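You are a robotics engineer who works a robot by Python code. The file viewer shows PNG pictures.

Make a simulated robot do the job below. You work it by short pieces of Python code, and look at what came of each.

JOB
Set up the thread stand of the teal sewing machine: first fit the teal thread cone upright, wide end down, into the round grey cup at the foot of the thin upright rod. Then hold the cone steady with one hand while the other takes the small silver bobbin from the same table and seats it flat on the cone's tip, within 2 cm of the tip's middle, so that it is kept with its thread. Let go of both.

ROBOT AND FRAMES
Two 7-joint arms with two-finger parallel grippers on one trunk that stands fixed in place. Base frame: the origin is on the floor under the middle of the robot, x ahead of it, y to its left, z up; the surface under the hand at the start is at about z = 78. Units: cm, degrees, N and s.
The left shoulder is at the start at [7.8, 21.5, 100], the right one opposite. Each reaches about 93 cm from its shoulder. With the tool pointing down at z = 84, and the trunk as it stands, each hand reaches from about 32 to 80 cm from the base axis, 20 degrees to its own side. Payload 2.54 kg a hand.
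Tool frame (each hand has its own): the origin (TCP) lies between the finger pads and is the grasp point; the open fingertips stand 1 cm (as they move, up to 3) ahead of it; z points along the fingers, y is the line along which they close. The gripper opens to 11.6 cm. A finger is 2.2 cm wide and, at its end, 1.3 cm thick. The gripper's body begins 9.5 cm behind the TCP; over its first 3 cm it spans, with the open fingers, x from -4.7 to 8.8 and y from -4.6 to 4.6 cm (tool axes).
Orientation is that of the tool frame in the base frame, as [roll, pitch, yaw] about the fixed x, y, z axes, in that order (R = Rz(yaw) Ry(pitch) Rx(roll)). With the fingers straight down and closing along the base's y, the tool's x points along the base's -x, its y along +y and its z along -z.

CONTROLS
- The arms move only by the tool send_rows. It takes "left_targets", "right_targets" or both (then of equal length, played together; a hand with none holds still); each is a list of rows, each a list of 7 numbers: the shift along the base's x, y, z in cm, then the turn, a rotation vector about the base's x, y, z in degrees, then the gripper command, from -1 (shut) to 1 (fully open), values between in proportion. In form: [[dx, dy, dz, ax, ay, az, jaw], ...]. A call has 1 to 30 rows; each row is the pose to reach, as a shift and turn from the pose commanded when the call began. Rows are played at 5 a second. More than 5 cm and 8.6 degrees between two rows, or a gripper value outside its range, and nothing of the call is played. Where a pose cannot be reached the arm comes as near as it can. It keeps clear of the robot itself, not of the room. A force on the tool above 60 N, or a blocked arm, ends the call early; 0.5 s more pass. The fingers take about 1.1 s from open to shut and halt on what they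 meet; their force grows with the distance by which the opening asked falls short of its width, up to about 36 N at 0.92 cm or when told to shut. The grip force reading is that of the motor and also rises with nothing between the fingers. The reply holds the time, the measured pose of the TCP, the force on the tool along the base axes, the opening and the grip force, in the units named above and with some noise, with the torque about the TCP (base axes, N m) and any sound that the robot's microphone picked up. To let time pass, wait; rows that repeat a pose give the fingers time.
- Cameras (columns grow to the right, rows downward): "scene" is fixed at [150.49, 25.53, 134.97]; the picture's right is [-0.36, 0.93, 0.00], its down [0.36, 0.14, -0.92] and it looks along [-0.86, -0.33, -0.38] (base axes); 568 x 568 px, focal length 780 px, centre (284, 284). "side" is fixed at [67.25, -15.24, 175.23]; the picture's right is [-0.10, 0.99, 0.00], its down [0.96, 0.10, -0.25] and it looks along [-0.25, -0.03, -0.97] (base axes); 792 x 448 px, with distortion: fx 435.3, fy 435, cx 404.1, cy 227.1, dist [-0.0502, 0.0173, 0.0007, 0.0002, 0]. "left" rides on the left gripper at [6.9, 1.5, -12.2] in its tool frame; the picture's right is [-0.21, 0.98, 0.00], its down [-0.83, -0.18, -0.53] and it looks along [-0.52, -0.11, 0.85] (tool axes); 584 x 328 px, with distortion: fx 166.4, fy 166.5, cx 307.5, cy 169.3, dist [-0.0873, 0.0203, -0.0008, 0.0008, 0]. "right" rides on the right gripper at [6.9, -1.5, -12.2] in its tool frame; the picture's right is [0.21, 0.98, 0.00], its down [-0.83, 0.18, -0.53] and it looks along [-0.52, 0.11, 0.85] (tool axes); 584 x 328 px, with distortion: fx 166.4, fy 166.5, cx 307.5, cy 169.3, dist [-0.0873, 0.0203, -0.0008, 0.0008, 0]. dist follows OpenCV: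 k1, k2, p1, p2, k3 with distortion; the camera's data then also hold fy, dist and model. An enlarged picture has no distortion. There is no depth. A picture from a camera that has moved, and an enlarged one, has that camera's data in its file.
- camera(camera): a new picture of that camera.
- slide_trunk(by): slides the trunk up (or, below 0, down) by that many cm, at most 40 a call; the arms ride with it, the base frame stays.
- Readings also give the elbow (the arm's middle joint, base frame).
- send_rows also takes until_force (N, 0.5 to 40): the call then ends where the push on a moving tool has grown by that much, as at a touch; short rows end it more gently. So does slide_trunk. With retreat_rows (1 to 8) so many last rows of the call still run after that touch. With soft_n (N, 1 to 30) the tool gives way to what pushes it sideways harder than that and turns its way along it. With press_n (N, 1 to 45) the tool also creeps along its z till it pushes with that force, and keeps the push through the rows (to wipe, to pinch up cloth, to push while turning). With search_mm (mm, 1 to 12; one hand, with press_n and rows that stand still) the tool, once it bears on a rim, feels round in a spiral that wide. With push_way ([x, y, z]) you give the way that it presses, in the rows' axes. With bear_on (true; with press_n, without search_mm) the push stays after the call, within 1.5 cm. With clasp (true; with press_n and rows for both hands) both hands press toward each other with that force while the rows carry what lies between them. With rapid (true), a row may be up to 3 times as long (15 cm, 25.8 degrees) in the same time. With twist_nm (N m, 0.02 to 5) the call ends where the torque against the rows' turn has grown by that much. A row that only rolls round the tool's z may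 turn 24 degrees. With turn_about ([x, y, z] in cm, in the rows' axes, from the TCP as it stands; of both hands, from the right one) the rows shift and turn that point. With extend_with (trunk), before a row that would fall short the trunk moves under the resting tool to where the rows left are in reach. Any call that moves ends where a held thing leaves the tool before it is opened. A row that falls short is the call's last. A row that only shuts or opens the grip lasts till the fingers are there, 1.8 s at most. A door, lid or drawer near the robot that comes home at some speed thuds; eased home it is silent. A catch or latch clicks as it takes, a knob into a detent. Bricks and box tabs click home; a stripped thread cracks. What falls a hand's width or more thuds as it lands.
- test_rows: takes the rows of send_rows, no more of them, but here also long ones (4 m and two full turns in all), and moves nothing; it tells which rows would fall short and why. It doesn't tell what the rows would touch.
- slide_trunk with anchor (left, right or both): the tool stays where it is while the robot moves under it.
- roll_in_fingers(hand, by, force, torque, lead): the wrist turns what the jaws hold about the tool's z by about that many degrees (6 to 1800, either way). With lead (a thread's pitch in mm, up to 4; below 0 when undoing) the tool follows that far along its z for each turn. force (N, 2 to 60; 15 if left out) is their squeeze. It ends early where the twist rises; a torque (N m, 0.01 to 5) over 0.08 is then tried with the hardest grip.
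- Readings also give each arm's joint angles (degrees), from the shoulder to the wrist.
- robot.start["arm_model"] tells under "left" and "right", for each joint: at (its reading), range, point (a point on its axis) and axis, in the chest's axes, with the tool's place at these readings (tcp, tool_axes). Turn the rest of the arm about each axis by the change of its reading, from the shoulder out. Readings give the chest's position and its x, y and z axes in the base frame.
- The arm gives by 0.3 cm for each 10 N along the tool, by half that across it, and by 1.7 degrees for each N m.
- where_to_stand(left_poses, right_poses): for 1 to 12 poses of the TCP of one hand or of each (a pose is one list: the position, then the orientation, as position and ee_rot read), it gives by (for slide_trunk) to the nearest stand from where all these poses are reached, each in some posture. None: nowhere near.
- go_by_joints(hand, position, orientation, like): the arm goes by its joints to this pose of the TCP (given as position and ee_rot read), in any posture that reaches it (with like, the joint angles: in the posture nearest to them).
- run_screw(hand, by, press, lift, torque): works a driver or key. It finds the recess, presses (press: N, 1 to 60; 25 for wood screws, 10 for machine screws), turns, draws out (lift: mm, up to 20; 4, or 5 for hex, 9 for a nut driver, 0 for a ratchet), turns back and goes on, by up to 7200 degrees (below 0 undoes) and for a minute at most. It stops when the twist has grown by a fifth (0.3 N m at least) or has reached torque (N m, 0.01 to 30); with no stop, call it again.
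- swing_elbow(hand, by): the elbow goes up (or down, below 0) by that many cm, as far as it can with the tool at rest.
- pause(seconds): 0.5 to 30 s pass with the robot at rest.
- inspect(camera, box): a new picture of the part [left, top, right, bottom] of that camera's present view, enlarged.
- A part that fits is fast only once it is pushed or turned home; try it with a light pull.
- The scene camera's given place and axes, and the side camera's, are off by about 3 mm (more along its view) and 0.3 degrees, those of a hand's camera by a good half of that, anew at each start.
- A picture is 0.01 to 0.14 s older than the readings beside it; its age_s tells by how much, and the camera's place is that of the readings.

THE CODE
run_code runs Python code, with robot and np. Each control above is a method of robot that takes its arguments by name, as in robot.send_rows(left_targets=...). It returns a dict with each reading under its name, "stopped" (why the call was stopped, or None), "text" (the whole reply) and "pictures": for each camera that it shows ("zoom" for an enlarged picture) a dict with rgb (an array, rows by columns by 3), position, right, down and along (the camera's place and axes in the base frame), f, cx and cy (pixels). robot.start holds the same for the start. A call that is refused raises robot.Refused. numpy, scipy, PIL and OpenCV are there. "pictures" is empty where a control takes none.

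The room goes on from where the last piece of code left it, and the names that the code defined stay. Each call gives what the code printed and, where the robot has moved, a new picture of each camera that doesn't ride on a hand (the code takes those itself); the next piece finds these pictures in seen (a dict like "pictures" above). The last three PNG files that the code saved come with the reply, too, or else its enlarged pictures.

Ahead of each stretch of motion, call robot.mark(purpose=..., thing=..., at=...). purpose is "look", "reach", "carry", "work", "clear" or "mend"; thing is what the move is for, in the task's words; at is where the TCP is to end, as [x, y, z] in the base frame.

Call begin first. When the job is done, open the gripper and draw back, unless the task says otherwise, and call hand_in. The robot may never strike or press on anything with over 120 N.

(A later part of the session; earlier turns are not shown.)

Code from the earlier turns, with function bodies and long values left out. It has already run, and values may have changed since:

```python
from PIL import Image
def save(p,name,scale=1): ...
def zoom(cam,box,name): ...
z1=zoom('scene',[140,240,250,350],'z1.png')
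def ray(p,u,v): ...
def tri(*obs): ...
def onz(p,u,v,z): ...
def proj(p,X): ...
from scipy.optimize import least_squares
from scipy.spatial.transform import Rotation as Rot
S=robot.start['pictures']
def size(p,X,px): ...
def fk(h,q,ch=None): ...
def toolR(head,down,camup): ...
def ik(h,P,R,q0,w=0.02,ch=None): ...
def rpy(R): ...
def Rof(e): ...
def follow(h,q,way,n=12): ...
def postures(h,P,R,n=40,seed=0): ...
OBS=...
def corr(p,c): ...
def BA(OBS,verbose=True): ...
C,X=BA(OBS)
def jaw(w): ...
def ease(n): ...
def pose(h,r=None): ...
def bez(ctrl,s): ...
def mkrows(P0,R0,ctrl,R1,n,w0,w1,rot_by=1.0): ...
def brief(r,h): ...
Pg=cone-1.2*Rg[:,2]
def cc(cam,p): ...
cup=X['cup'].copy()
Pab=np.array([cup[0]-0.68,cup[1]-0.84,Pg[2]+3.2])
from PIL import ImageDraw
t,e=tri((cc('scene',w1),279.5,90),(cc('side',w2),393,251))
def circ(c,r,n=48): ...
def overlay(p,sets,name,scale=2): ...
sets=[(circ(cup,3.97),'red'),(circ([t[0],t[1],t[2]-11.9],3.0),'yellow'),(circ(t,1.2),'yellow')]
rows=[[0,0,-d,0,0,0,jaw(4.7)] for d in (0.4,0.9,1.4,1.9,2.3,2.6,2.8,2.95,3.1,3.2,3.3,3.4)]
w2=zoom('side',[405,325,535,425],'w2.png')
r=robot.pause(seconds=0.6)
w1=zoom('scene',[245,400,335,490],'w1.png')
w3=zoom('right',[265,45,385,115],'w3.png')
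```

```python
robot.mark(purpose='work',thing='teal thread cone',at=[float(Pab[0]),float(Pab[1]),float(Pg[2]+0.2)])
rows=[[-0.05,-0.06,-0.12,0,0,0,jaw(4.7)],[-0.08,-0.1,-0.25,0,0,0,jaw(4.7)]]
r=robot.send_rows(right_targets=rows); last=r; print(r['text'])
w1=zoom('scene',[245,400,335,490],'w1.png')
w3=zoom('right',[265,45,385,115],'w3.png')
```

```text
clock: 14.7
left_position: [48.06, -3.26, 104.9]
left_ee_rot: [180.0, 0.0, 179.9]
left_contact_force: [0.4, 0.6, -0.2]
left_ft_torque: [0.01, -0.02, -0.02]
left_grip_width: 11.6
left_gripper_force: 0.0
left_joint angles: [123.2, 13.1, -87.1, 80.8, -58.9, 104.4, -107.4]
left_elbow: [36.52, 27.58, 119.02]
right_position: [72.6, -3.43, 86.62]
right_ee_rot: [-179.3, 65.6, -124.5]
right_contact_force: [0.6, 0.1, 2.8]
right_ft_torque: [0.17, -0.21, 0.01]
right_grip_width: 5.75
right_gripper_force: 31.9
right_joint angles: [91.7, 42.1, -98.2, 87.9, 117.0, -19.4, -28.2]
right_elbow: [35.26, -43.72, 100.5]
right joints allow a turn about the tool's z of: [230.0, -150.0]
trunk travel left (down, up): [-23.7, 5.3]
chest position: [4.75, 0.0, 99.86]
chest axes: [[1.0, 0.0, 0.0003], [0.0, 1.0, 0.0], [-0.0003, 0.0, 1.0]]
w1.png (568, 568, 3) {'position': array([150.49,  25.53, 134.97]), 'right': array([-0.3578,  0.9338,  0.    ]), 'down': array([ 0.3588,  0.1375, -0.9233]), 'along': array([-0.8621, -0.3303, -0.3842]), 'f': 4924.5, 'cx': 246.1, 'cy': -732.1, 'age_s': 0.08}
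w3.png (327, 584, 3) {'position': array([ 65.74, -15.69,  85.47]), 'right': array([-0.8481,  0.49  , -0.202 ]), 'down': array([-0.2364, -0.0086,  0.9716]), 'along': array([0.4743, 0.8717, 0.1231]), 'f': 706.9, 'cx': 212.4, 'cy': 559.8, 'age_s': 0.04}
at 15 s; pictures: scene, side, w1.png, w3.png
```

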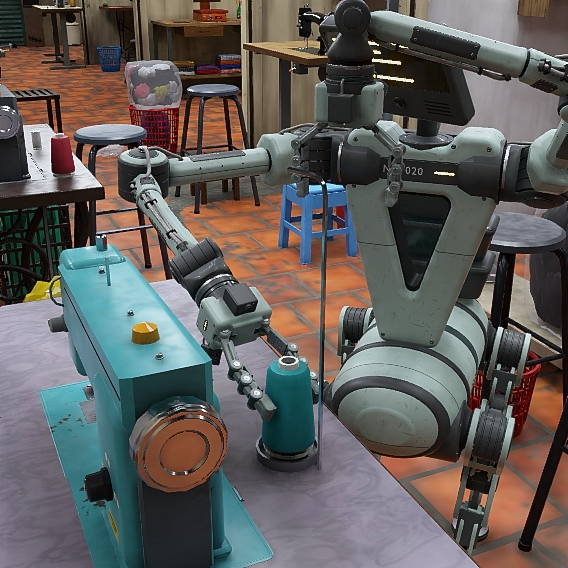

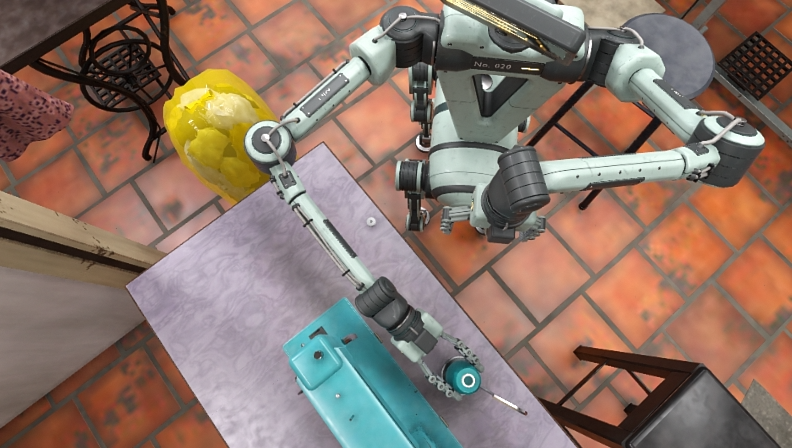

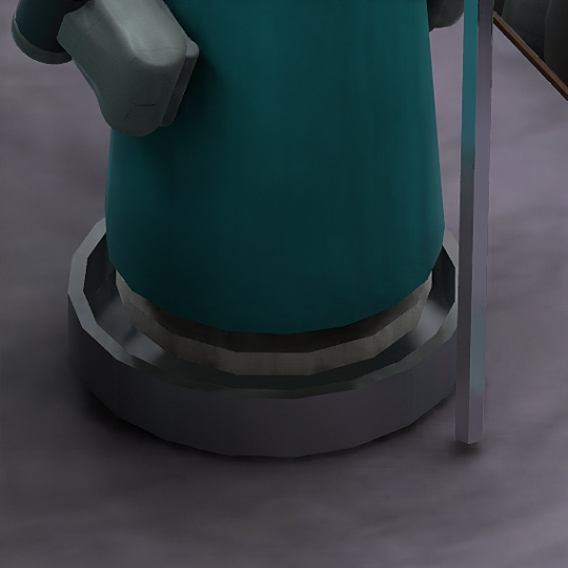

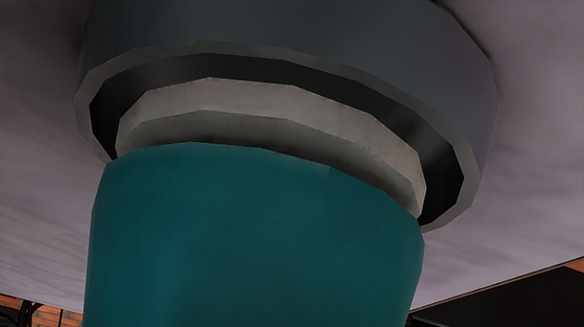

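```python
def fitc(obs,x0):
    def f(x):
        out=[]
        for p,pts in obs:
            for u,v in pts:
                o,d=ray(p,u,v); q=o+d*(x[2]-o[2])/d[2]
                out.append(np.hypot(*(q[:2]-x[:2]))-x[3])
        return out+[(x[2]-x0[2])*0.3]
    s=least_squares(f,x0); return s.x.round(3),np.abs(s.fun).max().round(3)
a,b=cc('right',w3),cc('scene',w1)
print('cup',fitc([(a,[(90,104),(112,79),(153,60),(207,52),(272,56),(333,73),(453,151),(464,178),(457,204)]),(b,[(84,290),(96,322),(131,355),(185,378),(252,389),(320,386),(385,367),(430,338),(453,303)])],[73.27,-2.54,79.14,3.68]))
print('cone',fitc([(a,[(122,120),(151,90),(210,78),(290,84),(368,112),(418,156)]),(b,[(131,323),(175,358),(240,375),(311,374),(375,357),(418,324)])],[73.27,-2.54,79.14,3.1]))
print(np.degrees(Rot.from_matrix(Rof(last['right_ee_rot'])@Rof([-179.8,64.9,-125.1]).T).as_rotvec()))
save(w1,'o1.png',2);save(w3,'o2.png',2)
w2=zoom('side',[430,345,505,405],'w2.png')
```

```text
cup (array([73.293, -2.512, 79.248,  3.714]), np.float64(0.068))
cone (array([73.389, -2.393, 79.17 ,  3.086]), np.float64(0.044))
[ 0.45533159 -0.57138775  0.14591746]
w2.png (447, 792, 3) {'position': array([ 67.25, -15.24, 175.23]), 'right': array([-0.104 ,  0.9946,  0.    ]), 'down': array([ 0.9618,  0.1006, -0.2546]), 'along': array([-0.2532, -0.0265, -0.967 ]), 'f': 3171.2, 'cx': -69.7, 'cy': -862.1, 'age_s': 0.078}
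at 15 s; pictures: o1.png, o2.png, w2.png
```

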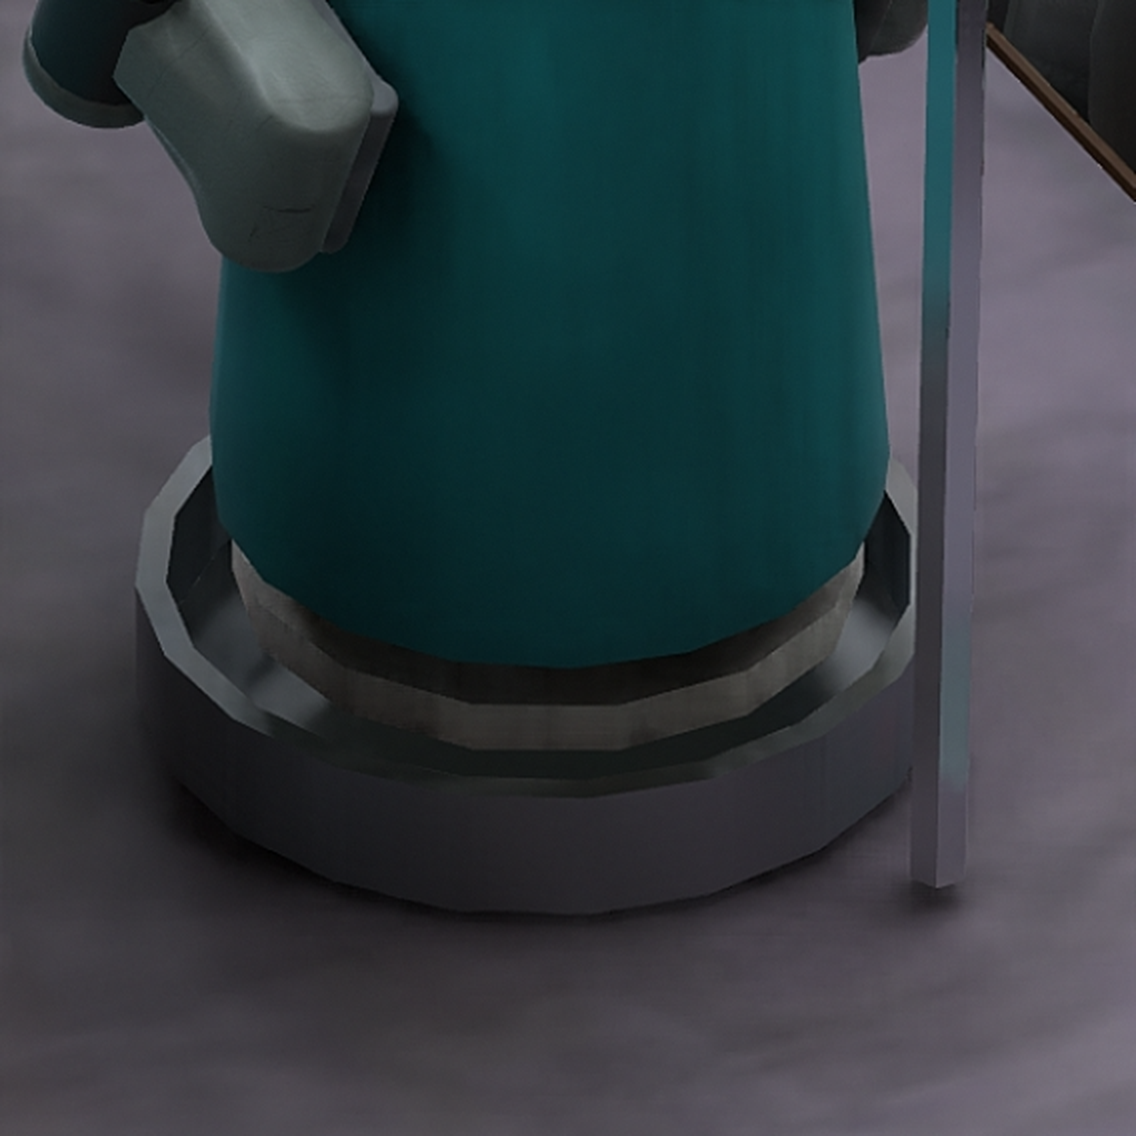

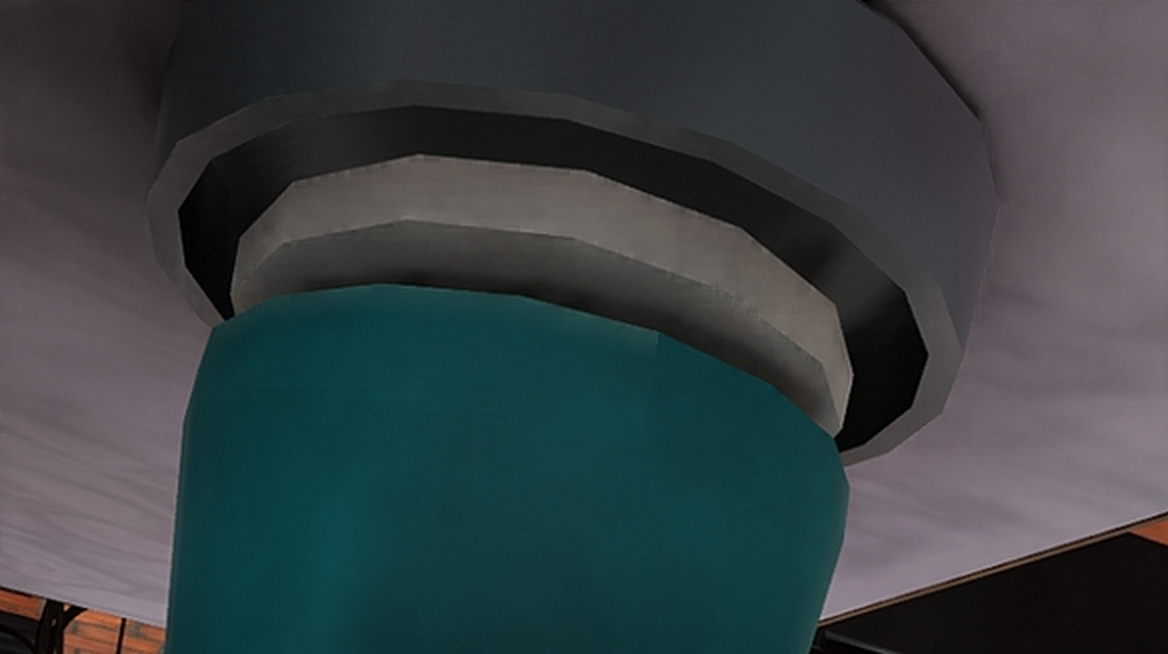

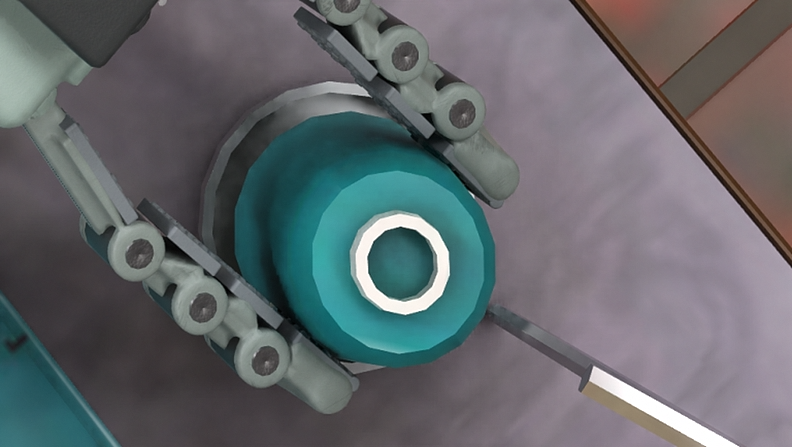

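```python
robot.mark(purpose='carry',thing='teal thread cone',at=[72.5,-3.5,float(Pg[2]+0.2)])
r=robot.send_rows(right_targets=[[-0.04,-0.03,0.25,0,0,0,jaw(4.7)],[-0.11,-0.09,0.3,0,0,0,jaw(4.7)]]); brief(r,'right')
rows=[[0,0,-d,0,0,0,jaw(4.7)] for d in (0.15,0.35,0.6,0.85,1.05,1.2,1.35,1.5,1.65)]
r=robot.send_rows(right_targets=rows,until_force=4.0); last=r; print(r['text'])
w1=zoom('scene',[245,400,335,490],'w1.png')
w3=zoom('right',[265,45,385,115],'w3.png')
```

```text
None {'right_position': [72.43, -3.58, 86.73], 'right_ee_rot': [-180.0, 64.9, -125.1], 'right_contact_force': [0.7, 0.1, -1.1], 'right_ft_torque': [0.0, 0.03, 0.02], 'right_grip_width': 5.75, 'right_gripper_force': 32.0, 'right_joint angles': [92.2, 42.4, -98.4, 88.1, 117.0, -20.2, -27.8], 'right_elbow': [35.1, -43.19, 100.75], "right joints allow a turn about the tool's z of": [230.0, -150.0]}
clock: 17.7
left_position: [48.09, -3.25, 104.88]
left_ee_rot: [180.0, 0.0, 179.9]
left_contact_force: [-0.6, -0.2, 0.7]
left_ft_torque: [0.02, 0.05, -0.03]
left_grip_width: 11.6
left_gripper_force: 0.0
left_joint angles: [123.2, 13.1, -87.1, 80.8, -58.9, 104.4, -107.4]
left_elbow: [36.65, 27.36, 118.97]
right_position: [72.3, -3.42, 85.73]
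right_ee_rot: [-180.0, 64.9, -125.1]
right_contact_force: [0.5, 0.8, 0.9]
right_ft_torque: [-0.01, 0.01, -0.04]
right_grip_width: 5.75
right_gripper_force: 32.8
right_joint angles: [90.7, 42.2, -97.9, 87.8, 116.5, -19.7, -28.4]
right_elbow: [35.07, -43.6, 100.05]
right joints allow a turn about the tool's z of: [230.0, -150.0]
trunk travel left (down, up): [-23.6, 5.3]
chest position: [4.77, 0.0, 99.85]
chest axes: [[1.0, 0.0, 0.0], [0.0, 1.0, 0.0], [0.0, 0.0, 1.0]]
stopped in row 9 (right hand): the force on the tool changed by as much as was asked; the commanded pose now lies on the row's line, as far along as the tool got
w1.png (568, 568, 3) {'position': array([150.49,  25.53, 134.97]), 'right': array([-0.3578,  0.9338,  0.    ]), 'down': array([ 0.3588,  0.1375, -0.9233]), 'along': array([-0.8621, -0.3303, -0.3842]), 'f': 4924.5, 'cx': 246.1, 'cy': -732.1, 'age_s': 0.083}
w3.png (327, 584, 3) {'position': array([ 65.63, -15.81,  84.45]), 'right': array([-0.8504,  0.4884, -0.1958]), 'down': array([-0.2272, -0.0053,  0.9738]), 'along': array([0.4745, 0.8726, 0.1155]), 'f': 706.9, 'cx': 212.4, 'cy': 559.8, 'age_s': 0.042}
at 18 s; pictures: scene, side, w1.png, w3.png
```

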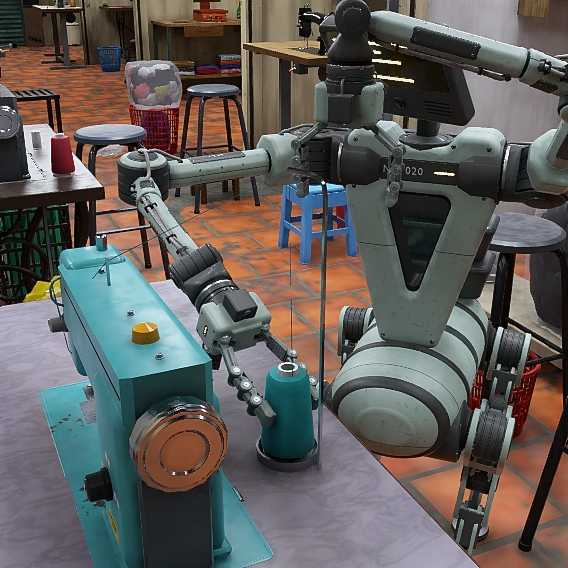

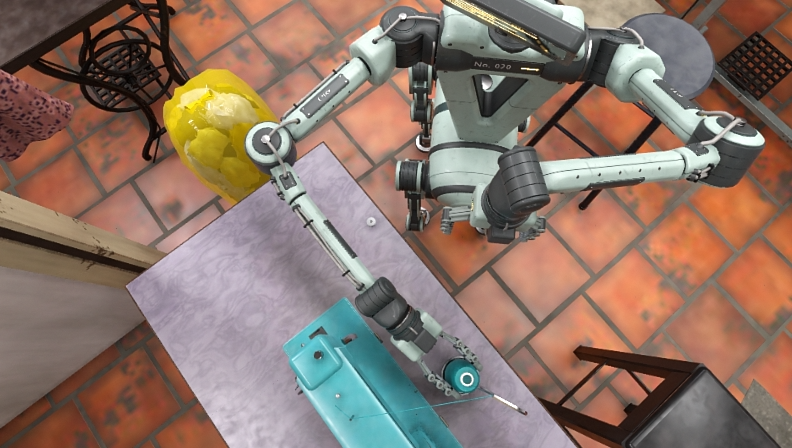

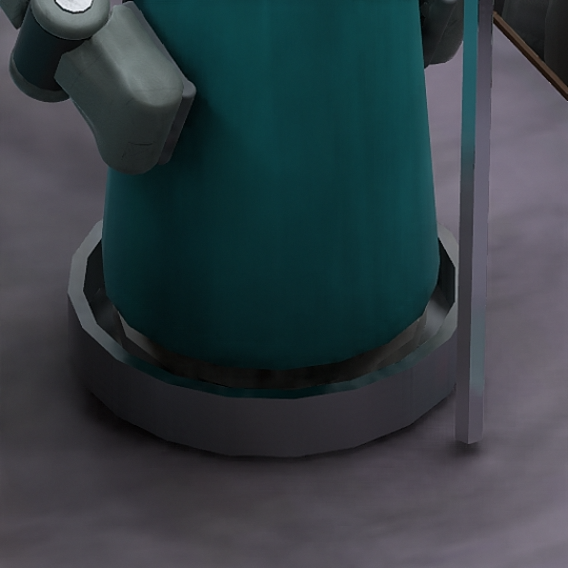

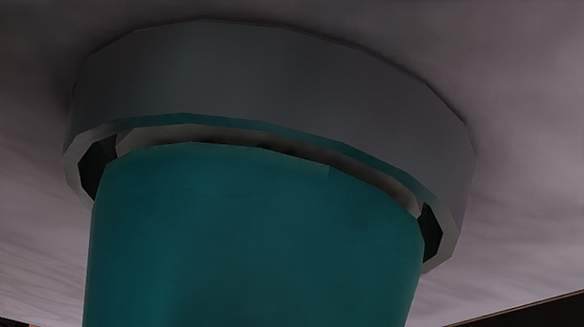

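```python
bob=X['bob'].copy(); ZT=77.66
HB=-35; Rb=toolR(HB,66,False); fw=np.array([np.cos(np.radians(HB)),np.sin(np.radians(HB)),0])
Pb=np.array([bob[0],bob[1],ZT+3.19+0.18])-0.85*fw
Pbpre=Pb+[0,0,2.8]
PL0,RL0=pose('left')
rows=mkrows(PL0,RL0,[Pbpre+[0,2,8],Pbpre],Rb,14,11.6,4.6)
print(robot.test_rows(left_targets=rows)['text'])
follow('left',np.array(last['left_joint angles']),[(Pbpre,Rb),([72.3,-2.6,95],toolR(0,66,False))])
robot.mark(purpose='reach',thing='small silver bobbin',at=[float(v) for v in Pb])
r=robot.send_rows(left_targets=rows); last=r; print(r['text']); print(Pbpre)
b1=zoom('left',[255,70,365,160],'b1.png')
b2=zoom('scene',[180,255,270,345],'b2.png')
b3=zoom('side',[335,185,425,255],'b3.png')
```

```text
every row is in reach
left [ 41.  -24.9  83.8] turn 42 q [ 112.  -10.  -97.   98.  -93.   69. -104.] err 0.0 elbow [ 39.  13. 113.] wrist [ 33. -19. 105.]
left [72.3 -2.6 95. ] turn 35 q [ 112.    5. -101.   58.  -86.   80. -127.] err 0.01 elbow [ 40.  23. 113.] wrist [ 63.  -3. 116.]
clock: 20.8
left_position: [40.82, -24.82, 83.92]
left_ee_rot: [-179.9, 23.7, 145.4]
left_contact_force: [-0.2, -0.1, 0.7]
left_ft_torque: [0.03, 0.02, 0.02]
left_grip_width: 4.6
left_gripper_force: 0.1
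left_joint angles: [112.9, -10.3, -97.6, 97.8, -92.4, 68.9, -103.4]
left_elbow: [39.3, 13.16, 113.17]
right_position: [72.42, -3.64, 85.75]
right_ee_rot: [-180.0, 64.9, -125.1]
right_contact_force: [0.2, 0.0, -0.5]
right_ft_torque: [-0.02, -0.02, 0.01]
right_grip_width: 5.75
right_gripper_force: 32.6
right_joint angles: [90.7, 42.4, -97.8, 87.9, 116.5, -19.8, -28.4]
right_elbow: [35.16, -43.76, 99.96]
left joints allow a turn about the tool's z of: [60.0, -290.0]
trunk travel left (down, up): [-23.6, 5.3]
chest position: [4.77, -0.02, 99.89]
chest axes: [[1.0, 0.0, -0.0001], [0.0, 1.0, 0.0], [0.0001, 0.0, 1.0]]
[ 40.97366946 -24.86637536  83.83      ]
b1.png (327, 584, 3) {'position': array([ 32.62, -17.11,  92.26]), 'right': array([0.7167, 0.6923, 0.0831]), 'down': array([ 0.3449, -0.4555,  0.8207]), 'along': array([ 0.606 , -0.5596, -0.5652]), 'f': 580.6, 'cx': 283.1, 'cy': 359.5, 'age_s': 0.042}
b2.png (568, 568, 3) {'position': array([150.49,  25.53, 134.97]), 'right': array([-0.3578,  0.9338,  0.    ]), 'down': array([ 0.3588,  0.1375, -0.9233]), 'along': array([-0.8621, -0.3303, -0.3842]), 'f': 4924.5, 'cx': 656.4, 'cy': 183.0, 'age_s': 0.072}
b3.png (447, 792, 3) {'position': array([ 67.25, -15.24, 175.23]), 'right': array([-0.104 ,  0.9946,  0.    ]), 'down': array([ 0.9618,  0.1006, -0.2546]), 'along': array([-0.2532, -0.0265, -0.967 ]), 'f': 2775.8, 'cx': 550.1, 'cy': 268.9, 'age_s': 0.07}
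at 21 s; pictures: scene, side, b1.png, b2.png, b3.png
```

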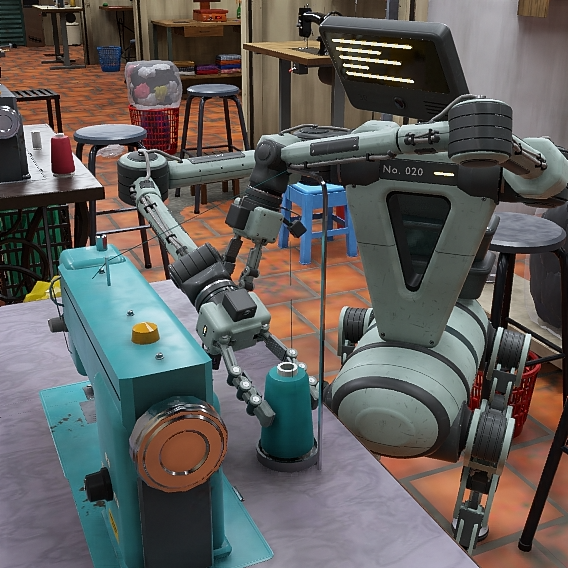

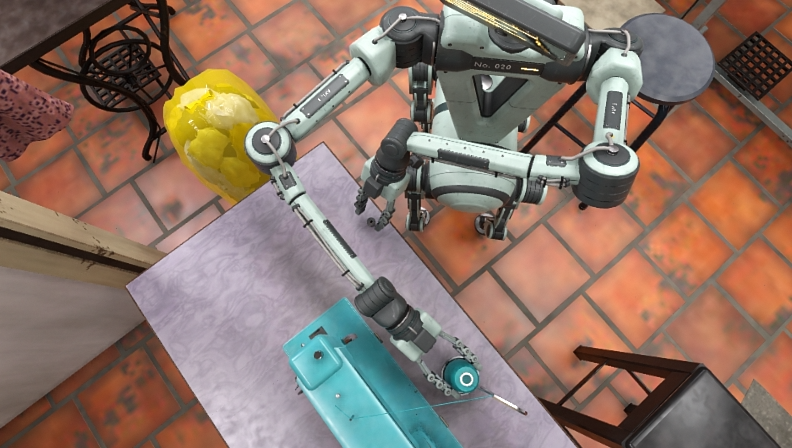

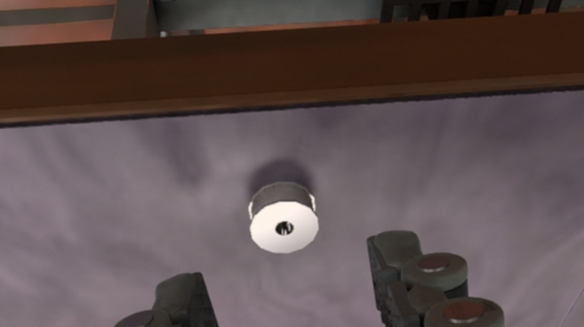

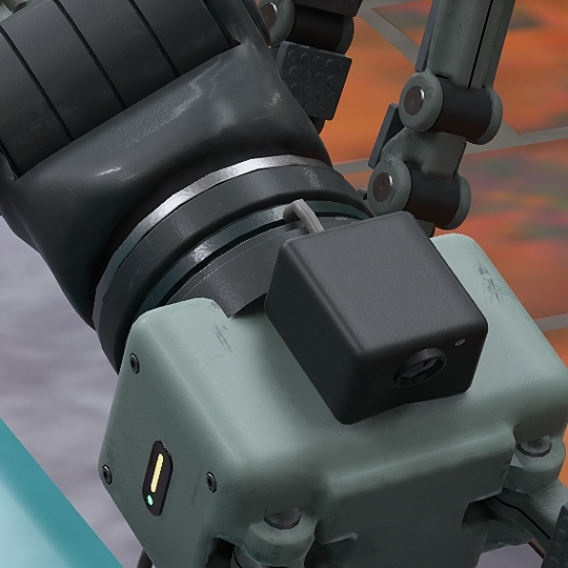

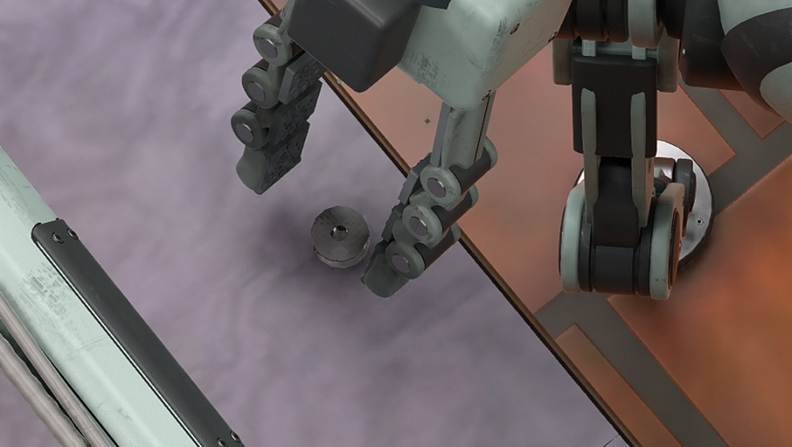

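```python
b1=zoom('left',[255,85,365,175],'b1.png')
b3=zoom('side',[335,185,425,255],'b3.png')
def camtool(h,p):
    # tool pose from the hand camera's data
    p0=S[h]; P0,R0=pose(h,robot.start)
    A0=np.c_[p0['right'],p0['down'],p0['along']]; A=np.c_[p['right'],p['down'],p['along']]
    R=A@np.linalg.inv(A0)@R0
    return np.array(p['position'])-R@(R0.T@(p0['position']-P0)),R
Pm,Rm=camtool('left',b1); print(Pm,rpy(Rm))
def pads(P,R,w):
    pts=[]
    for s in (-1,1):
        for x in np.linspace(-1.1,1.1,9): pts.append([x,s*w/2,3.0])
        for z in np.linspace(0.8,3,9): pts+= [[1.1,s*w/2,z],[-1.1,s*w/2,z]]
    return P+np.array(pts)@R.T
sets=[(circ(bob,1.06),'red'),(circ([bob[0],bob[1],ZT],1.06),'yellow'),(pads(Pm,Rm,4.6),'cyan')]
overlay(cc('left',b1),sets,'o1.png'); overlay(cc('side',b3),sets,'o2.png')
```

```text
b1.png (327, 584, 3) {'position': array([ 32.62, -17.11,  92.26]), 'right': array([0.7167, 0.6923, 0.0831]), 'down': array([ 0.3449, -0.4555,  0.8207]), 'along': array([ 0.606 , -0.5596, -0.5652]), 'f': 588.7, 'cx': 283.0, 'cy': 306.9, 'age_s': 0.042}
b3.png (447, 792, 3) {'position': array([ 67.25, -15.24, 175.23]), 'right': array([-0.104 ,  0.9946,  0.    ]), 'down': array([ 0.9618,  0.1006, -0.2546]), 'along': array([-0.2532, -0.0265, -0.967 ]), 'f': 2775.8, 'cx': 550.1, 'cy': 268.9, 'age_s': 0.07}
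[ 40.98342259 -24.86611378  83.87791172] [-179.84316813   23.54710664  145.33243034]
at 21 s; pictures: b3.png, o1.png, o2.png
```

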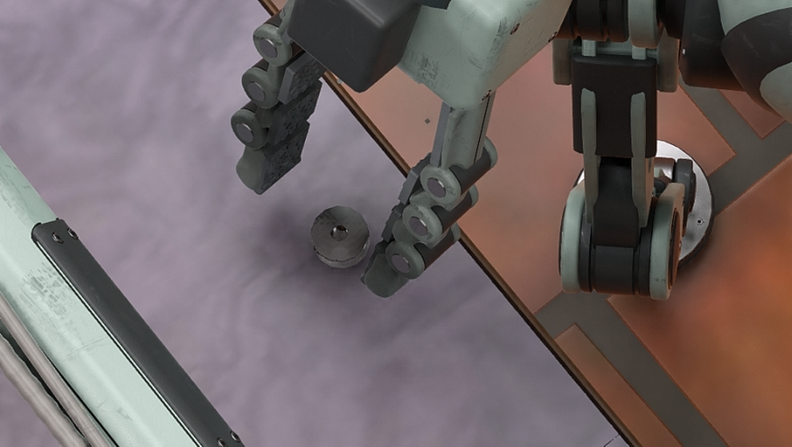

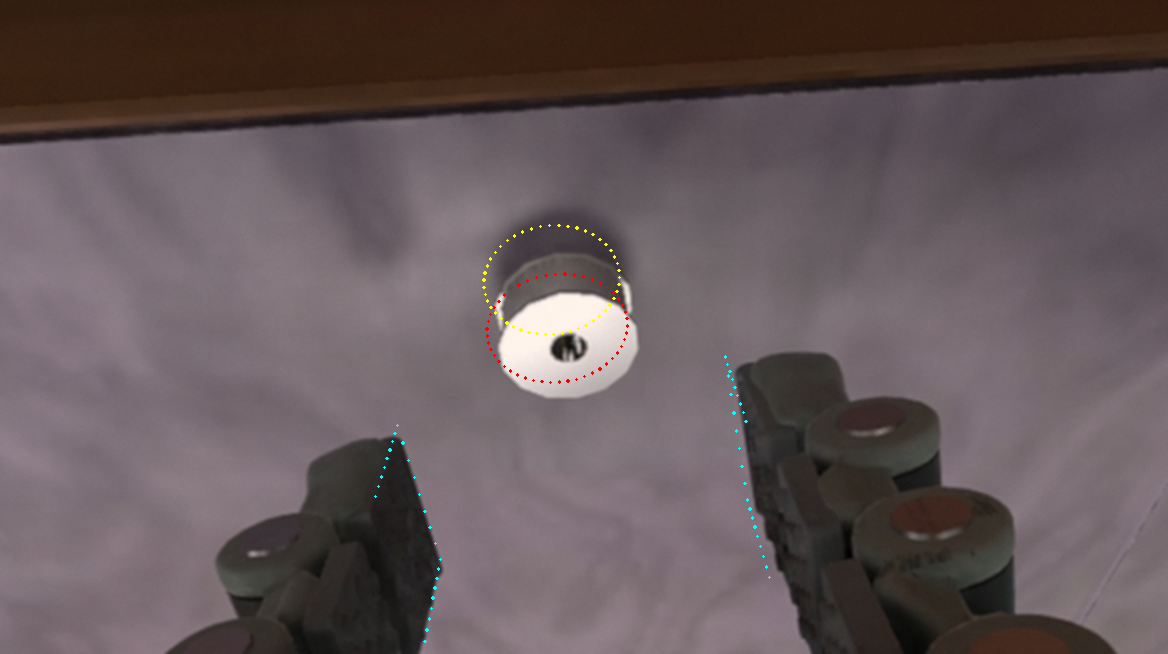

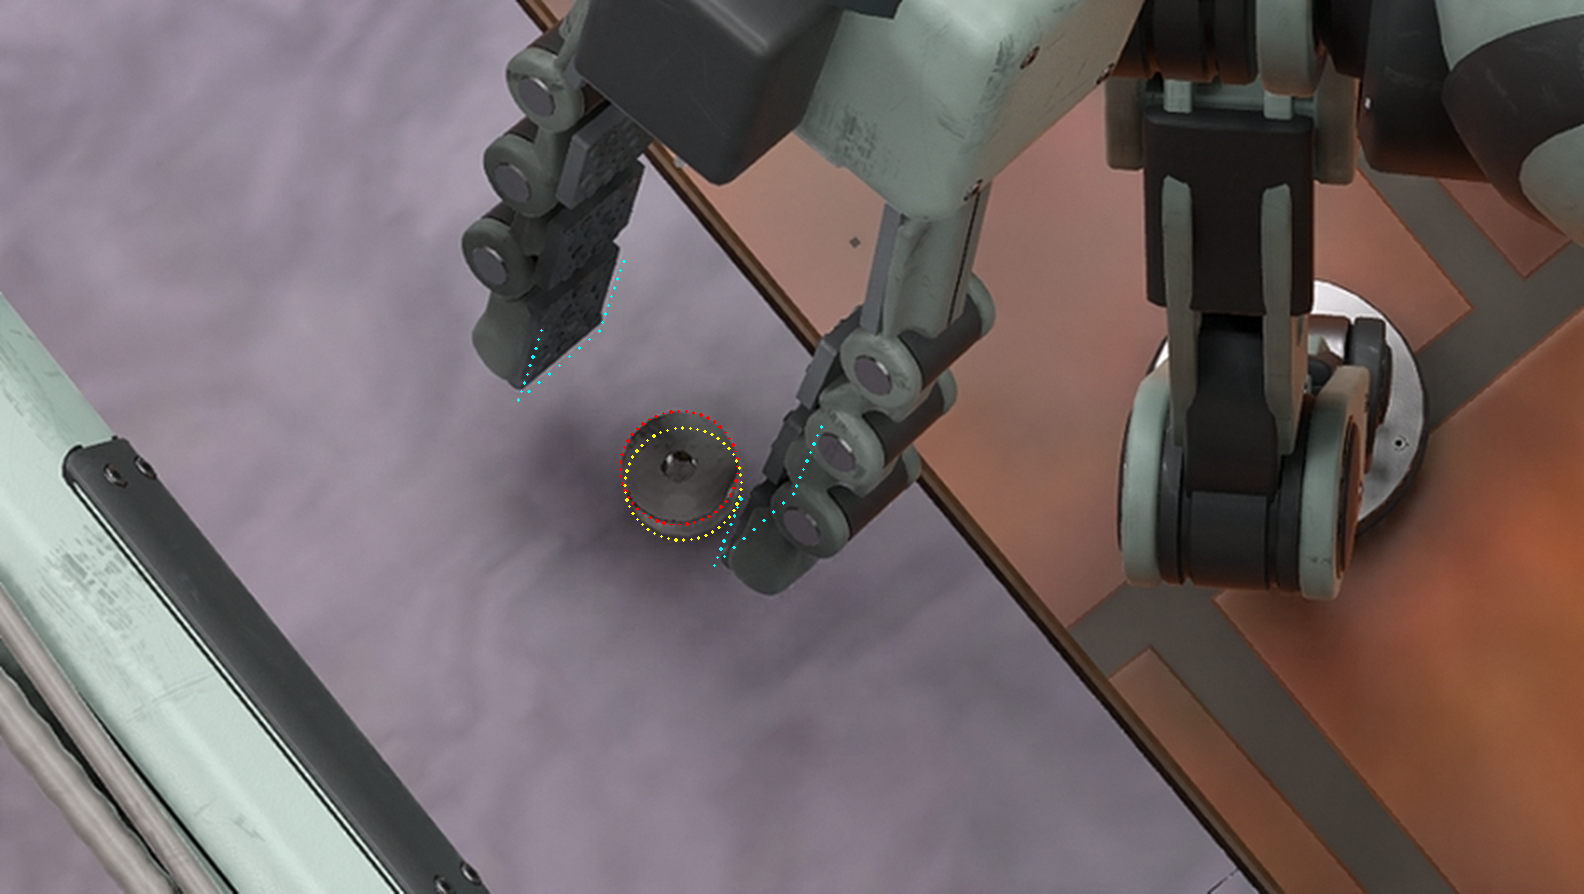

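```python
OBS2=OBS+[('left',b1,568.5/2,347.5/2,'bob'),('side',b3,679/2,466/2,'bob'),
('left',b1,397/2,435/2,'padlow'),('side',b3,601/2,322/2,'padlow'),('left',b1,441/2,568/2,'padfront'),('side',b3,521/2,389/2,'padfront')]
C,X=BA(OBS2)
for n in ('padlow','padfront','bob'): print(n,((X[n]-Pm)@Rm).round(2),(X[n]-X['bob']).round(2),((X[n]-X['bob'])@fw).round(2))
# bobbin height from the scene zoom
print(np.linalg.norm(proj(cc('scene',z1),X['bob'])-proj(cc('scene',z1),X['bob']-[0,0,1])))
```

```text
scene [0.46 0.02 0.03 0.1  0.22 0.15]
side [-0.24 -0.02 -0.05 -0.13  0.14 -0.09]
left [-0.33  0.04  0.02 -0.05 -0.25 -0.1 ]
right [-0.06  0.03  0.06 -0.03  0.05  0.04]
bob [ 41.74 -25.52  78.91] [0.06 0.1  0.07]
c1 [ 22.74 -39.78  77.9 ] [0.12 0.14 0.13]
cup [73.23 -2.73 79.21] [0.13 0.12 0.12]
hook [ 73.2   -2.78 114.19] [0.14 0.12 0.13]
padfront [ 41.36 -28.16  81.71] [0.07 0.1  0.1 ]
padlow [ 39.73 -27.04  80.81] [0.07 0.1  0.1 ]
rod [75.27  2.1  78.06] [0.14 0.12 0.13]
tip [ 43.94 -34.98  89.68] [0.06 0.1  0.08]
res [0.4 0.7 0.9 0.8 0.4 0.6 0.2 0.2 0.2 0.1 0.4 0.7 2.3 0.4 0.8 1.5 0.1 0.8
 1.  1.4 0.1 0.3 0.5 0.7 0.3 0.2 0.1 0.1]
padlow [ 1.04 -2.5   2.9 ] [-2.01 -1.52  1.9 ] -0.78
padfront [-1.13 -2.49  2.87] [-0.38 -2.64  2.79] 1.2
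bob [ 1.07 -0.09  4.95] [0. 0. 0.] 0.0
27.594801472377863
at 21 s; pictures: none, as the robot has not moved
```

```python
d=np.array([0,0,-2.66])-0.08*Rb[:,1]
Pb=Pbpre+d
robot.mark(purpose='reach',thing='small silver bobbin',at=[float(v) for v in Pb])
rows=mkrows(Pbpre,Rb,[Pb],Rb,7,4.6,3.4)
r=robot.send_rows(left_targets=rows,until_force=3.5); last=r; brief(r,'left')
if r['stopped'] is None:
    r=robot.send_rows(left_targets=[[0,0,0,0,0,0,jaw(1.55)]]); last=r; print(r['text'])
b1=zoom('left',[265,115,345,175],'b1.png')
b3=zoom('side',[335,185,425,255],'b3.png')
```

```text
None {'left_position': [40.79, -24.98, 81.3], 'left_ee_rot': [-179.8, 23.7, 144.9], 'left_contact_force': [0.6, -0.4, -0.3], 'left_ft_torque': [0.01, 0.02, 0.0], 'left_grip_width': 3.27, 'left_gripper_force': 0.0, 'left_joint angles': [111.5, -11.3, -100.6, 98.0, -94.6, 66.2, -102.0], 'left_elbow': [39.4, 13.02, 112.1], "left joints allow a turn about the tool's z of": [70.0, -300.0]}
clock: 23.8
left_position: [40.78, -24.97, 81.32]
left_ee_rot: [-179.9, 23.8, 145.0]
left_contact_force: [-0.5, -0.5, 0.9]
left_mean force: [-0.06, -0.18, -0.23]
left_ft_torque: [0.01, 0.03, -0.01]
left_grip_width: 2.03
left_gripper_force: 14.2
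left_joint angles: [111.5, -11.4, -100.6, 98.1, -94.7, 66.3, -101.9]
left_elbow: [39.4, 13.02, 112.1]
right_position: [72.42, -3.64, 85.75]
right_ee_rot: [-179.9, 65.0, -125.1]
right_contact_force: [0.2, -0.6, 0.9]
right_mean force: [0.36, 0.34, -0.28]
right_ft_torque: [-0.03, -0.02, 0.0]
right_grip_width: 5.75
right_gripper_force: 33.0
right_joint angles: [90.6, 42.4, -97.8, 87.9, 116.5, -19.7, -28.5]
right_elbow: [34.8, -43.77, 99.66]
left joints allow a turn about the tool's z of: [70.0, -300.0]
trunk travel left (down, up): [-23.6, 5.3]
chest position: [4.76, -0.02, 99.93]
chest axes: [[1.0, 0.0, 0.0], [0.0, 1.0, 0.0], [0.0, 0.0, 1.0]]
b1.png (327, 584, 3) {'position': array([ 32.59, -17.18,  89.63]), 'right': array([0.7212, 0.6876, 0.0847]), 'down': array([ 0.3405, -0.4583,  0.821 ]), 'along': array([ 0.6034, -0.5632, -0.5645]), 'f': 896.6, 'cx': 305.8, 'cy': 296.2, 'age_s': 0.031}
b3.png (447, 792, 3) {'position': array([ 67.25, -15.24, 175.23]), 'right': array([-0.104 ,  0.9946,  0.    ]), 'down': array([ 0.9618,  0.1006, -0.2546]), 'along': array([-0.2532, -0.0265, -0.967 ]), 'f': 2775.8, 'cx': 550.1, 'cy': 268.9, 'age_s': 0.092}
at 24 s; pictures: scene, side, b1.png, b3.png
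```

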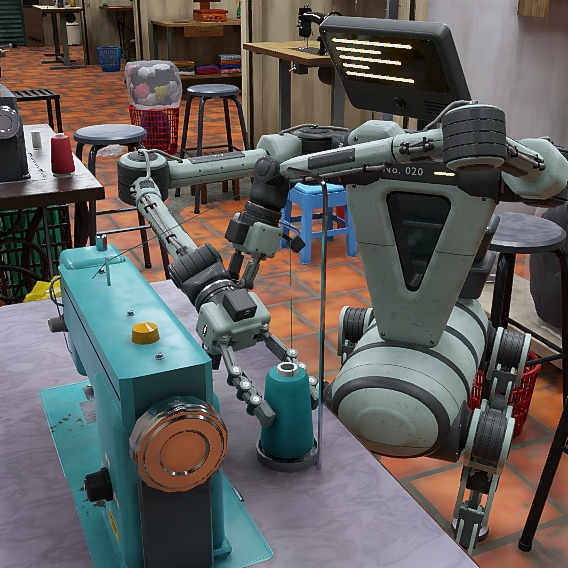

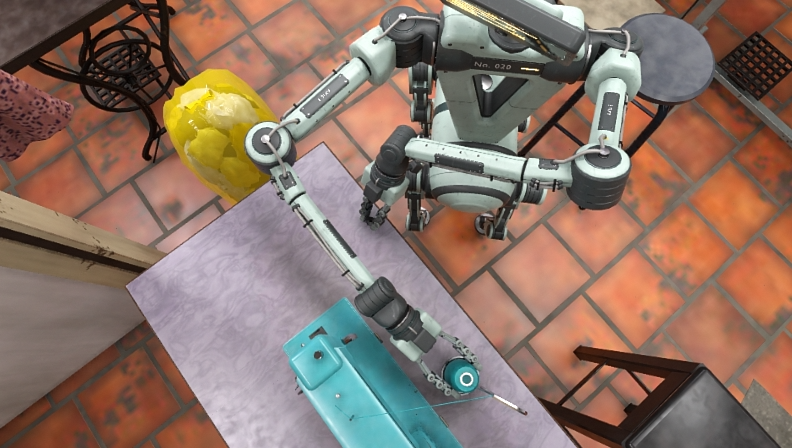

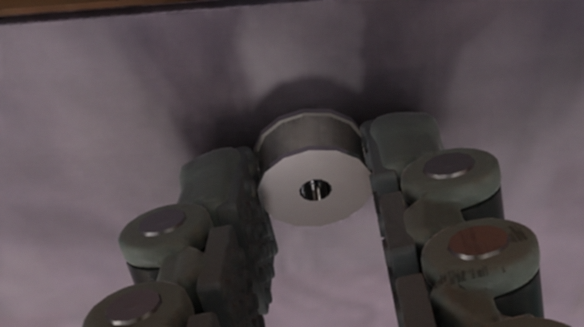

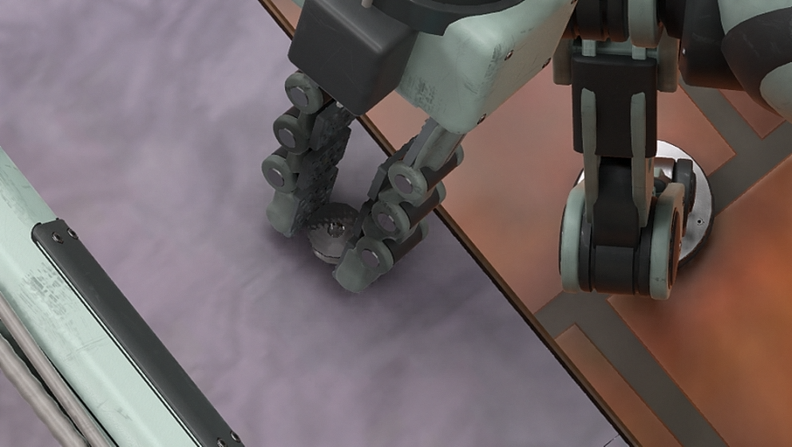

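```python
t1=zoom('scene',[245,325,335,415],'t1.png')
t2=zoom('side',[430,345,505,405],'t2.png')
Pm,Rm=pose('left')
bt,e=tri((cc('left',b1),315,189),(cc('side',b3),336,229)); print(bt,e)
bob_tool=(bt-Pm)@Rm; print(bob_tool)
ref_b=b1
Rp=toolR(0,66,False)
def handpts(P,R,w):
    pts=[]
    for s in (-1,1):
        for z in (2,0,-2.4,-4.8): pts.append(([0,s*(w/2+1.2),z],1.5))
        pts.append(([0,s*(w/4+2.1),-7.3],1.5))
        for z in (-11,-14): pts.append(([0,s*2.2,z],3.6))
    pts+=[([-3,0,-12],2.6),([6.9,0,-12.5],3.5),([0,0,-18],4),([0,0,-23.5],5.7)]
    return [(P+R@np.array(p),r) for p,r in pts]
def armpts(h,q,w):
    P,R,pts=fk(h,q); o=handpts(P,R,w)
    o+=[(pts[3]+(pts[5]-pts[3])*s,3.5) for s in np.linspace(0,1,8)]+[(pts[1]+(pts[3]-pts[1])*s,5) for s in np.linspace(0,1,6)]
    return o
RA=armpts('right',last['right_joint angles'],5.75)
rod=[(np.array([75.3,2.1,z]),0.35) for z in np.arange(78,114,1.)]+[(np.array([75.3,2.1,114])+s*np.array([-2.1,-4.9,0.2]),0.35) for s in np.linspace(0,1,6)]
def gap(A,B): return min(np.linalg.norm(a-b)-ra-rb for a,ra in A for b,rb in B)
Pend=np.array([73.1,-2.7,90.0+0.96+1.5])-Rp@bob_tool
ctrl=[Pb+[0,1,11],np.array([50,1,99]),Pend]
q=np.array(last['left_joint angles']); rv=Rot.from_matrix(Rp@Rb.T).as_rotvec()
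for s in np.linspace(0,1,11):
    P=bez([Pb]+ctrl,s); q,e=ik('left',P,Rot.from_rotvec(rv*s).as_matrix()@Rb,q)
    LA=armpts('left',q,2.1); print(P.round(1),round(gap(LA,RA),1),round(gap(LA,rod),1),q.round(0))
```

```text
t1.png (568, 568, 3) {'position': array([150.49,  25.53, 134.97]), 'right': array([-0.3578,  0.9338,  0.    ]), 'down': array([ 0.3588,  0.1375, -0.9233]), 'along': array([-0.8621, -0.3303, -0.3842]), 'f': 4924.5, 'cx': 246.1, 'cy': -258.8, 'age_s': 0.095}
t2.png (447, 792, 3) {'position': array([ 67.25, -15.24, 175.23]), 'right': array([-0.104 ,  0.9946,  0.    ]), 'down': array([ 0.9618,  0.1006, -0.2546]), 'along': array([-0.2532, -0.0265, -0.967 ]), 'f': 3171.2, 'cx': -69.7, 'cy': -862.1, 'age_s': 0.092}
[ 41.59 -25.66  78.88] [0.02, 0.02]
[ 0.01545123 -0.09597532  2.66014097]
[ 40.9 -24.9  81.2] 6.9 31.8 [ 111.  -11. -101.   98.  -95.   66. -102.]
[ 41.2 -24.   84.3] 6.6 32.5 [ 114.  -10.  -98.   99.  -92.   69. -100.]
[ 42.  -21.9  87.2] 7.5 33.1 [117.  -6. -96. 100. -89.  72. -99.]
[ 43.5 -19.   89.8] 8.9 33.0 [ 118.   -2.  -95.  102.  -87.   74. -100.]
[ 45.5 -15.6  91.9] 8.7 30.5 [ 120.    4.  -94.  103.  -85.   76. -101.]
[ 48.2 -12.   93.7] 6.8 26.6 [ 121.    9.  -95.  102.  -84.   78. -103.]
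[51.6 -8.6 95. ] 6.1 22.2 [ 121.   13.  -95.  100.  -83.   79. -106.]
[55.6 -5.6 95.8] 3.9 17.5 [ 120.   16.  -97.   96.  -84.   80. -110.]
[60.3 -3.4 96.1] 2.2 12.4 [ 119.   16.  -98.   89.  -84.   81. -115.]
[65.8 -2.3 95.8] 2.1 7.0 [ 116.   13. -100.   77.  -85.   80. -120.]
[72.  -2.6 94.9] 4.1 1.6 [ 112.    6. -101.   59.  -86.   80. -127.]
at 24 s; pictures: t1.png, t2.png
```

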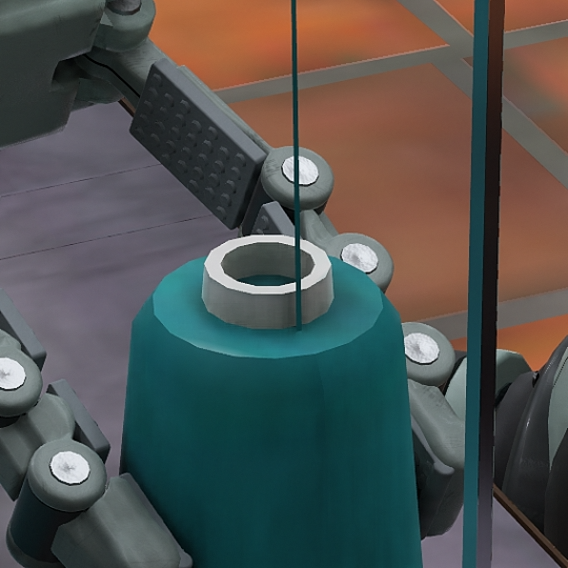

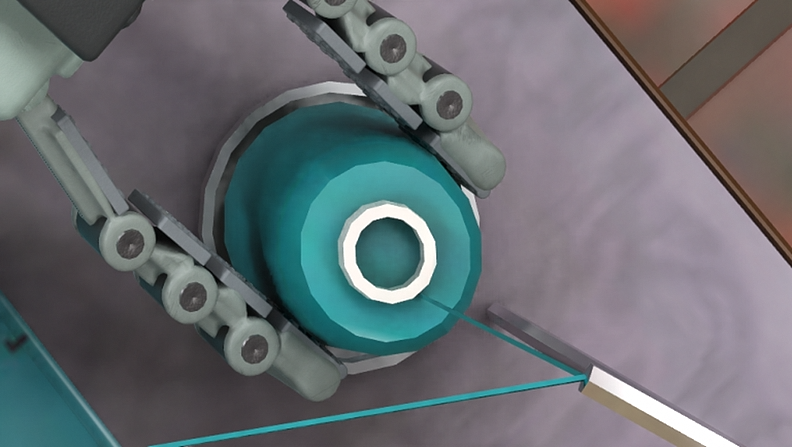

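```python
tip,e=tri((cc('scene',t1),268,264),(cc('side',t2),388,253)); print(tip,e)
print(tri((cc('scene',t1),299,329),(cc('side',t2),422,296)))
Rp=toolR(8,66,False)
Pend=tip+[0,0,0.96+1.3]-Rp@bob_tool
ctrl=[Pb+[0,1,11],np.array([51,7,100]),Pend]
q=np.array(last['left_joint angles']); rv=Rot.from_matrix(Rp@Rb.T).as_rotvec()
for s in list(np.linspace(0,0.9,10))+[0.95,1]:
    P=bez([Pb]+ctrl,s); q,e=ik('left',P,Rot.from_rotvec(rv*s).as_matrix()@Rb,q)
    LA=armpts('left',q,2.1); print(P.round(1),round(gap(LA,RA),1),round(gap(LA,rod),1),q.round(0))
LA=handpts(Pend-[0,0,1.3],Rp,3.2); print(gap(LA,RA),gap(LA,rod))
rows=mkrows(Pb,Rb,ctrl,Rp,24,1.55,1.55)
print(np.linalg.norm(np.diff(np.array(rows)[:,:3],axis=0),axis=1).max(), robot.test_rows(left_targets=rows)['text'])
```

```text
[73.06 -2.88 90.06] [0.04, 0.04]
(array([74.06, -1.86, 89.39]), [0.02, 0.02])
[ 40.9 -24.9  81.2] 6.9 31.8 [ 111.  -11. -101.   98.  -95.   66. -102.]
[ 41.2 -23.8  84.4] 6.7 32.5 [114. -10. -98.  99. -92.  70. -99.]
[ 42.1 -21.3  87.3] 7.9 33.1 [117.  -6. -96. 101. -89.  72. -98.]
[ 43.7 -17.9  89.9] 9.4 33.1 [119.  -0. -95. 103. -87.  75. -97.]
[ 45.8 -13.9  92.2] 8.6 29.5 [121.   6. -95. 104. -85.  77. -98.]
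[48.6 -9.8 94.1] 7.5 25.4 [ 121.   11.  -95.  104.  -83.   79. -100.]
[52.  -6.1 95.4] 6.7 21.1 [ 122.   16.  -96.  102.  -83.   81. -103.]
[56.  -3.1 96.2] 5.2 16.7 [ 121.   18.  -98.   97.  -83.   82. -106.]
[60.7 -1.3 96.4] 3.7 12.0 [ 120.   17.  -99.   89.  -84.   82. -110.]
[66.  -1.1 95.9] 3.4 6.8 [ 117.   13. -101.   76.  -85.   82. -114.]
[68.9 -1.7 95.4] 3.9 4.2 [ 115.    9. -102.   68.  -86.   82. -116.]
[72.  -2.9 94.8] 3.9 2.0 [ 113.    3. -102.   57.  -86.   82. -119.]
2.5108444298615886 1.7735862150150274
3.4392135194000004 every row is in reach
at 24 s; pictures: scene, side
```

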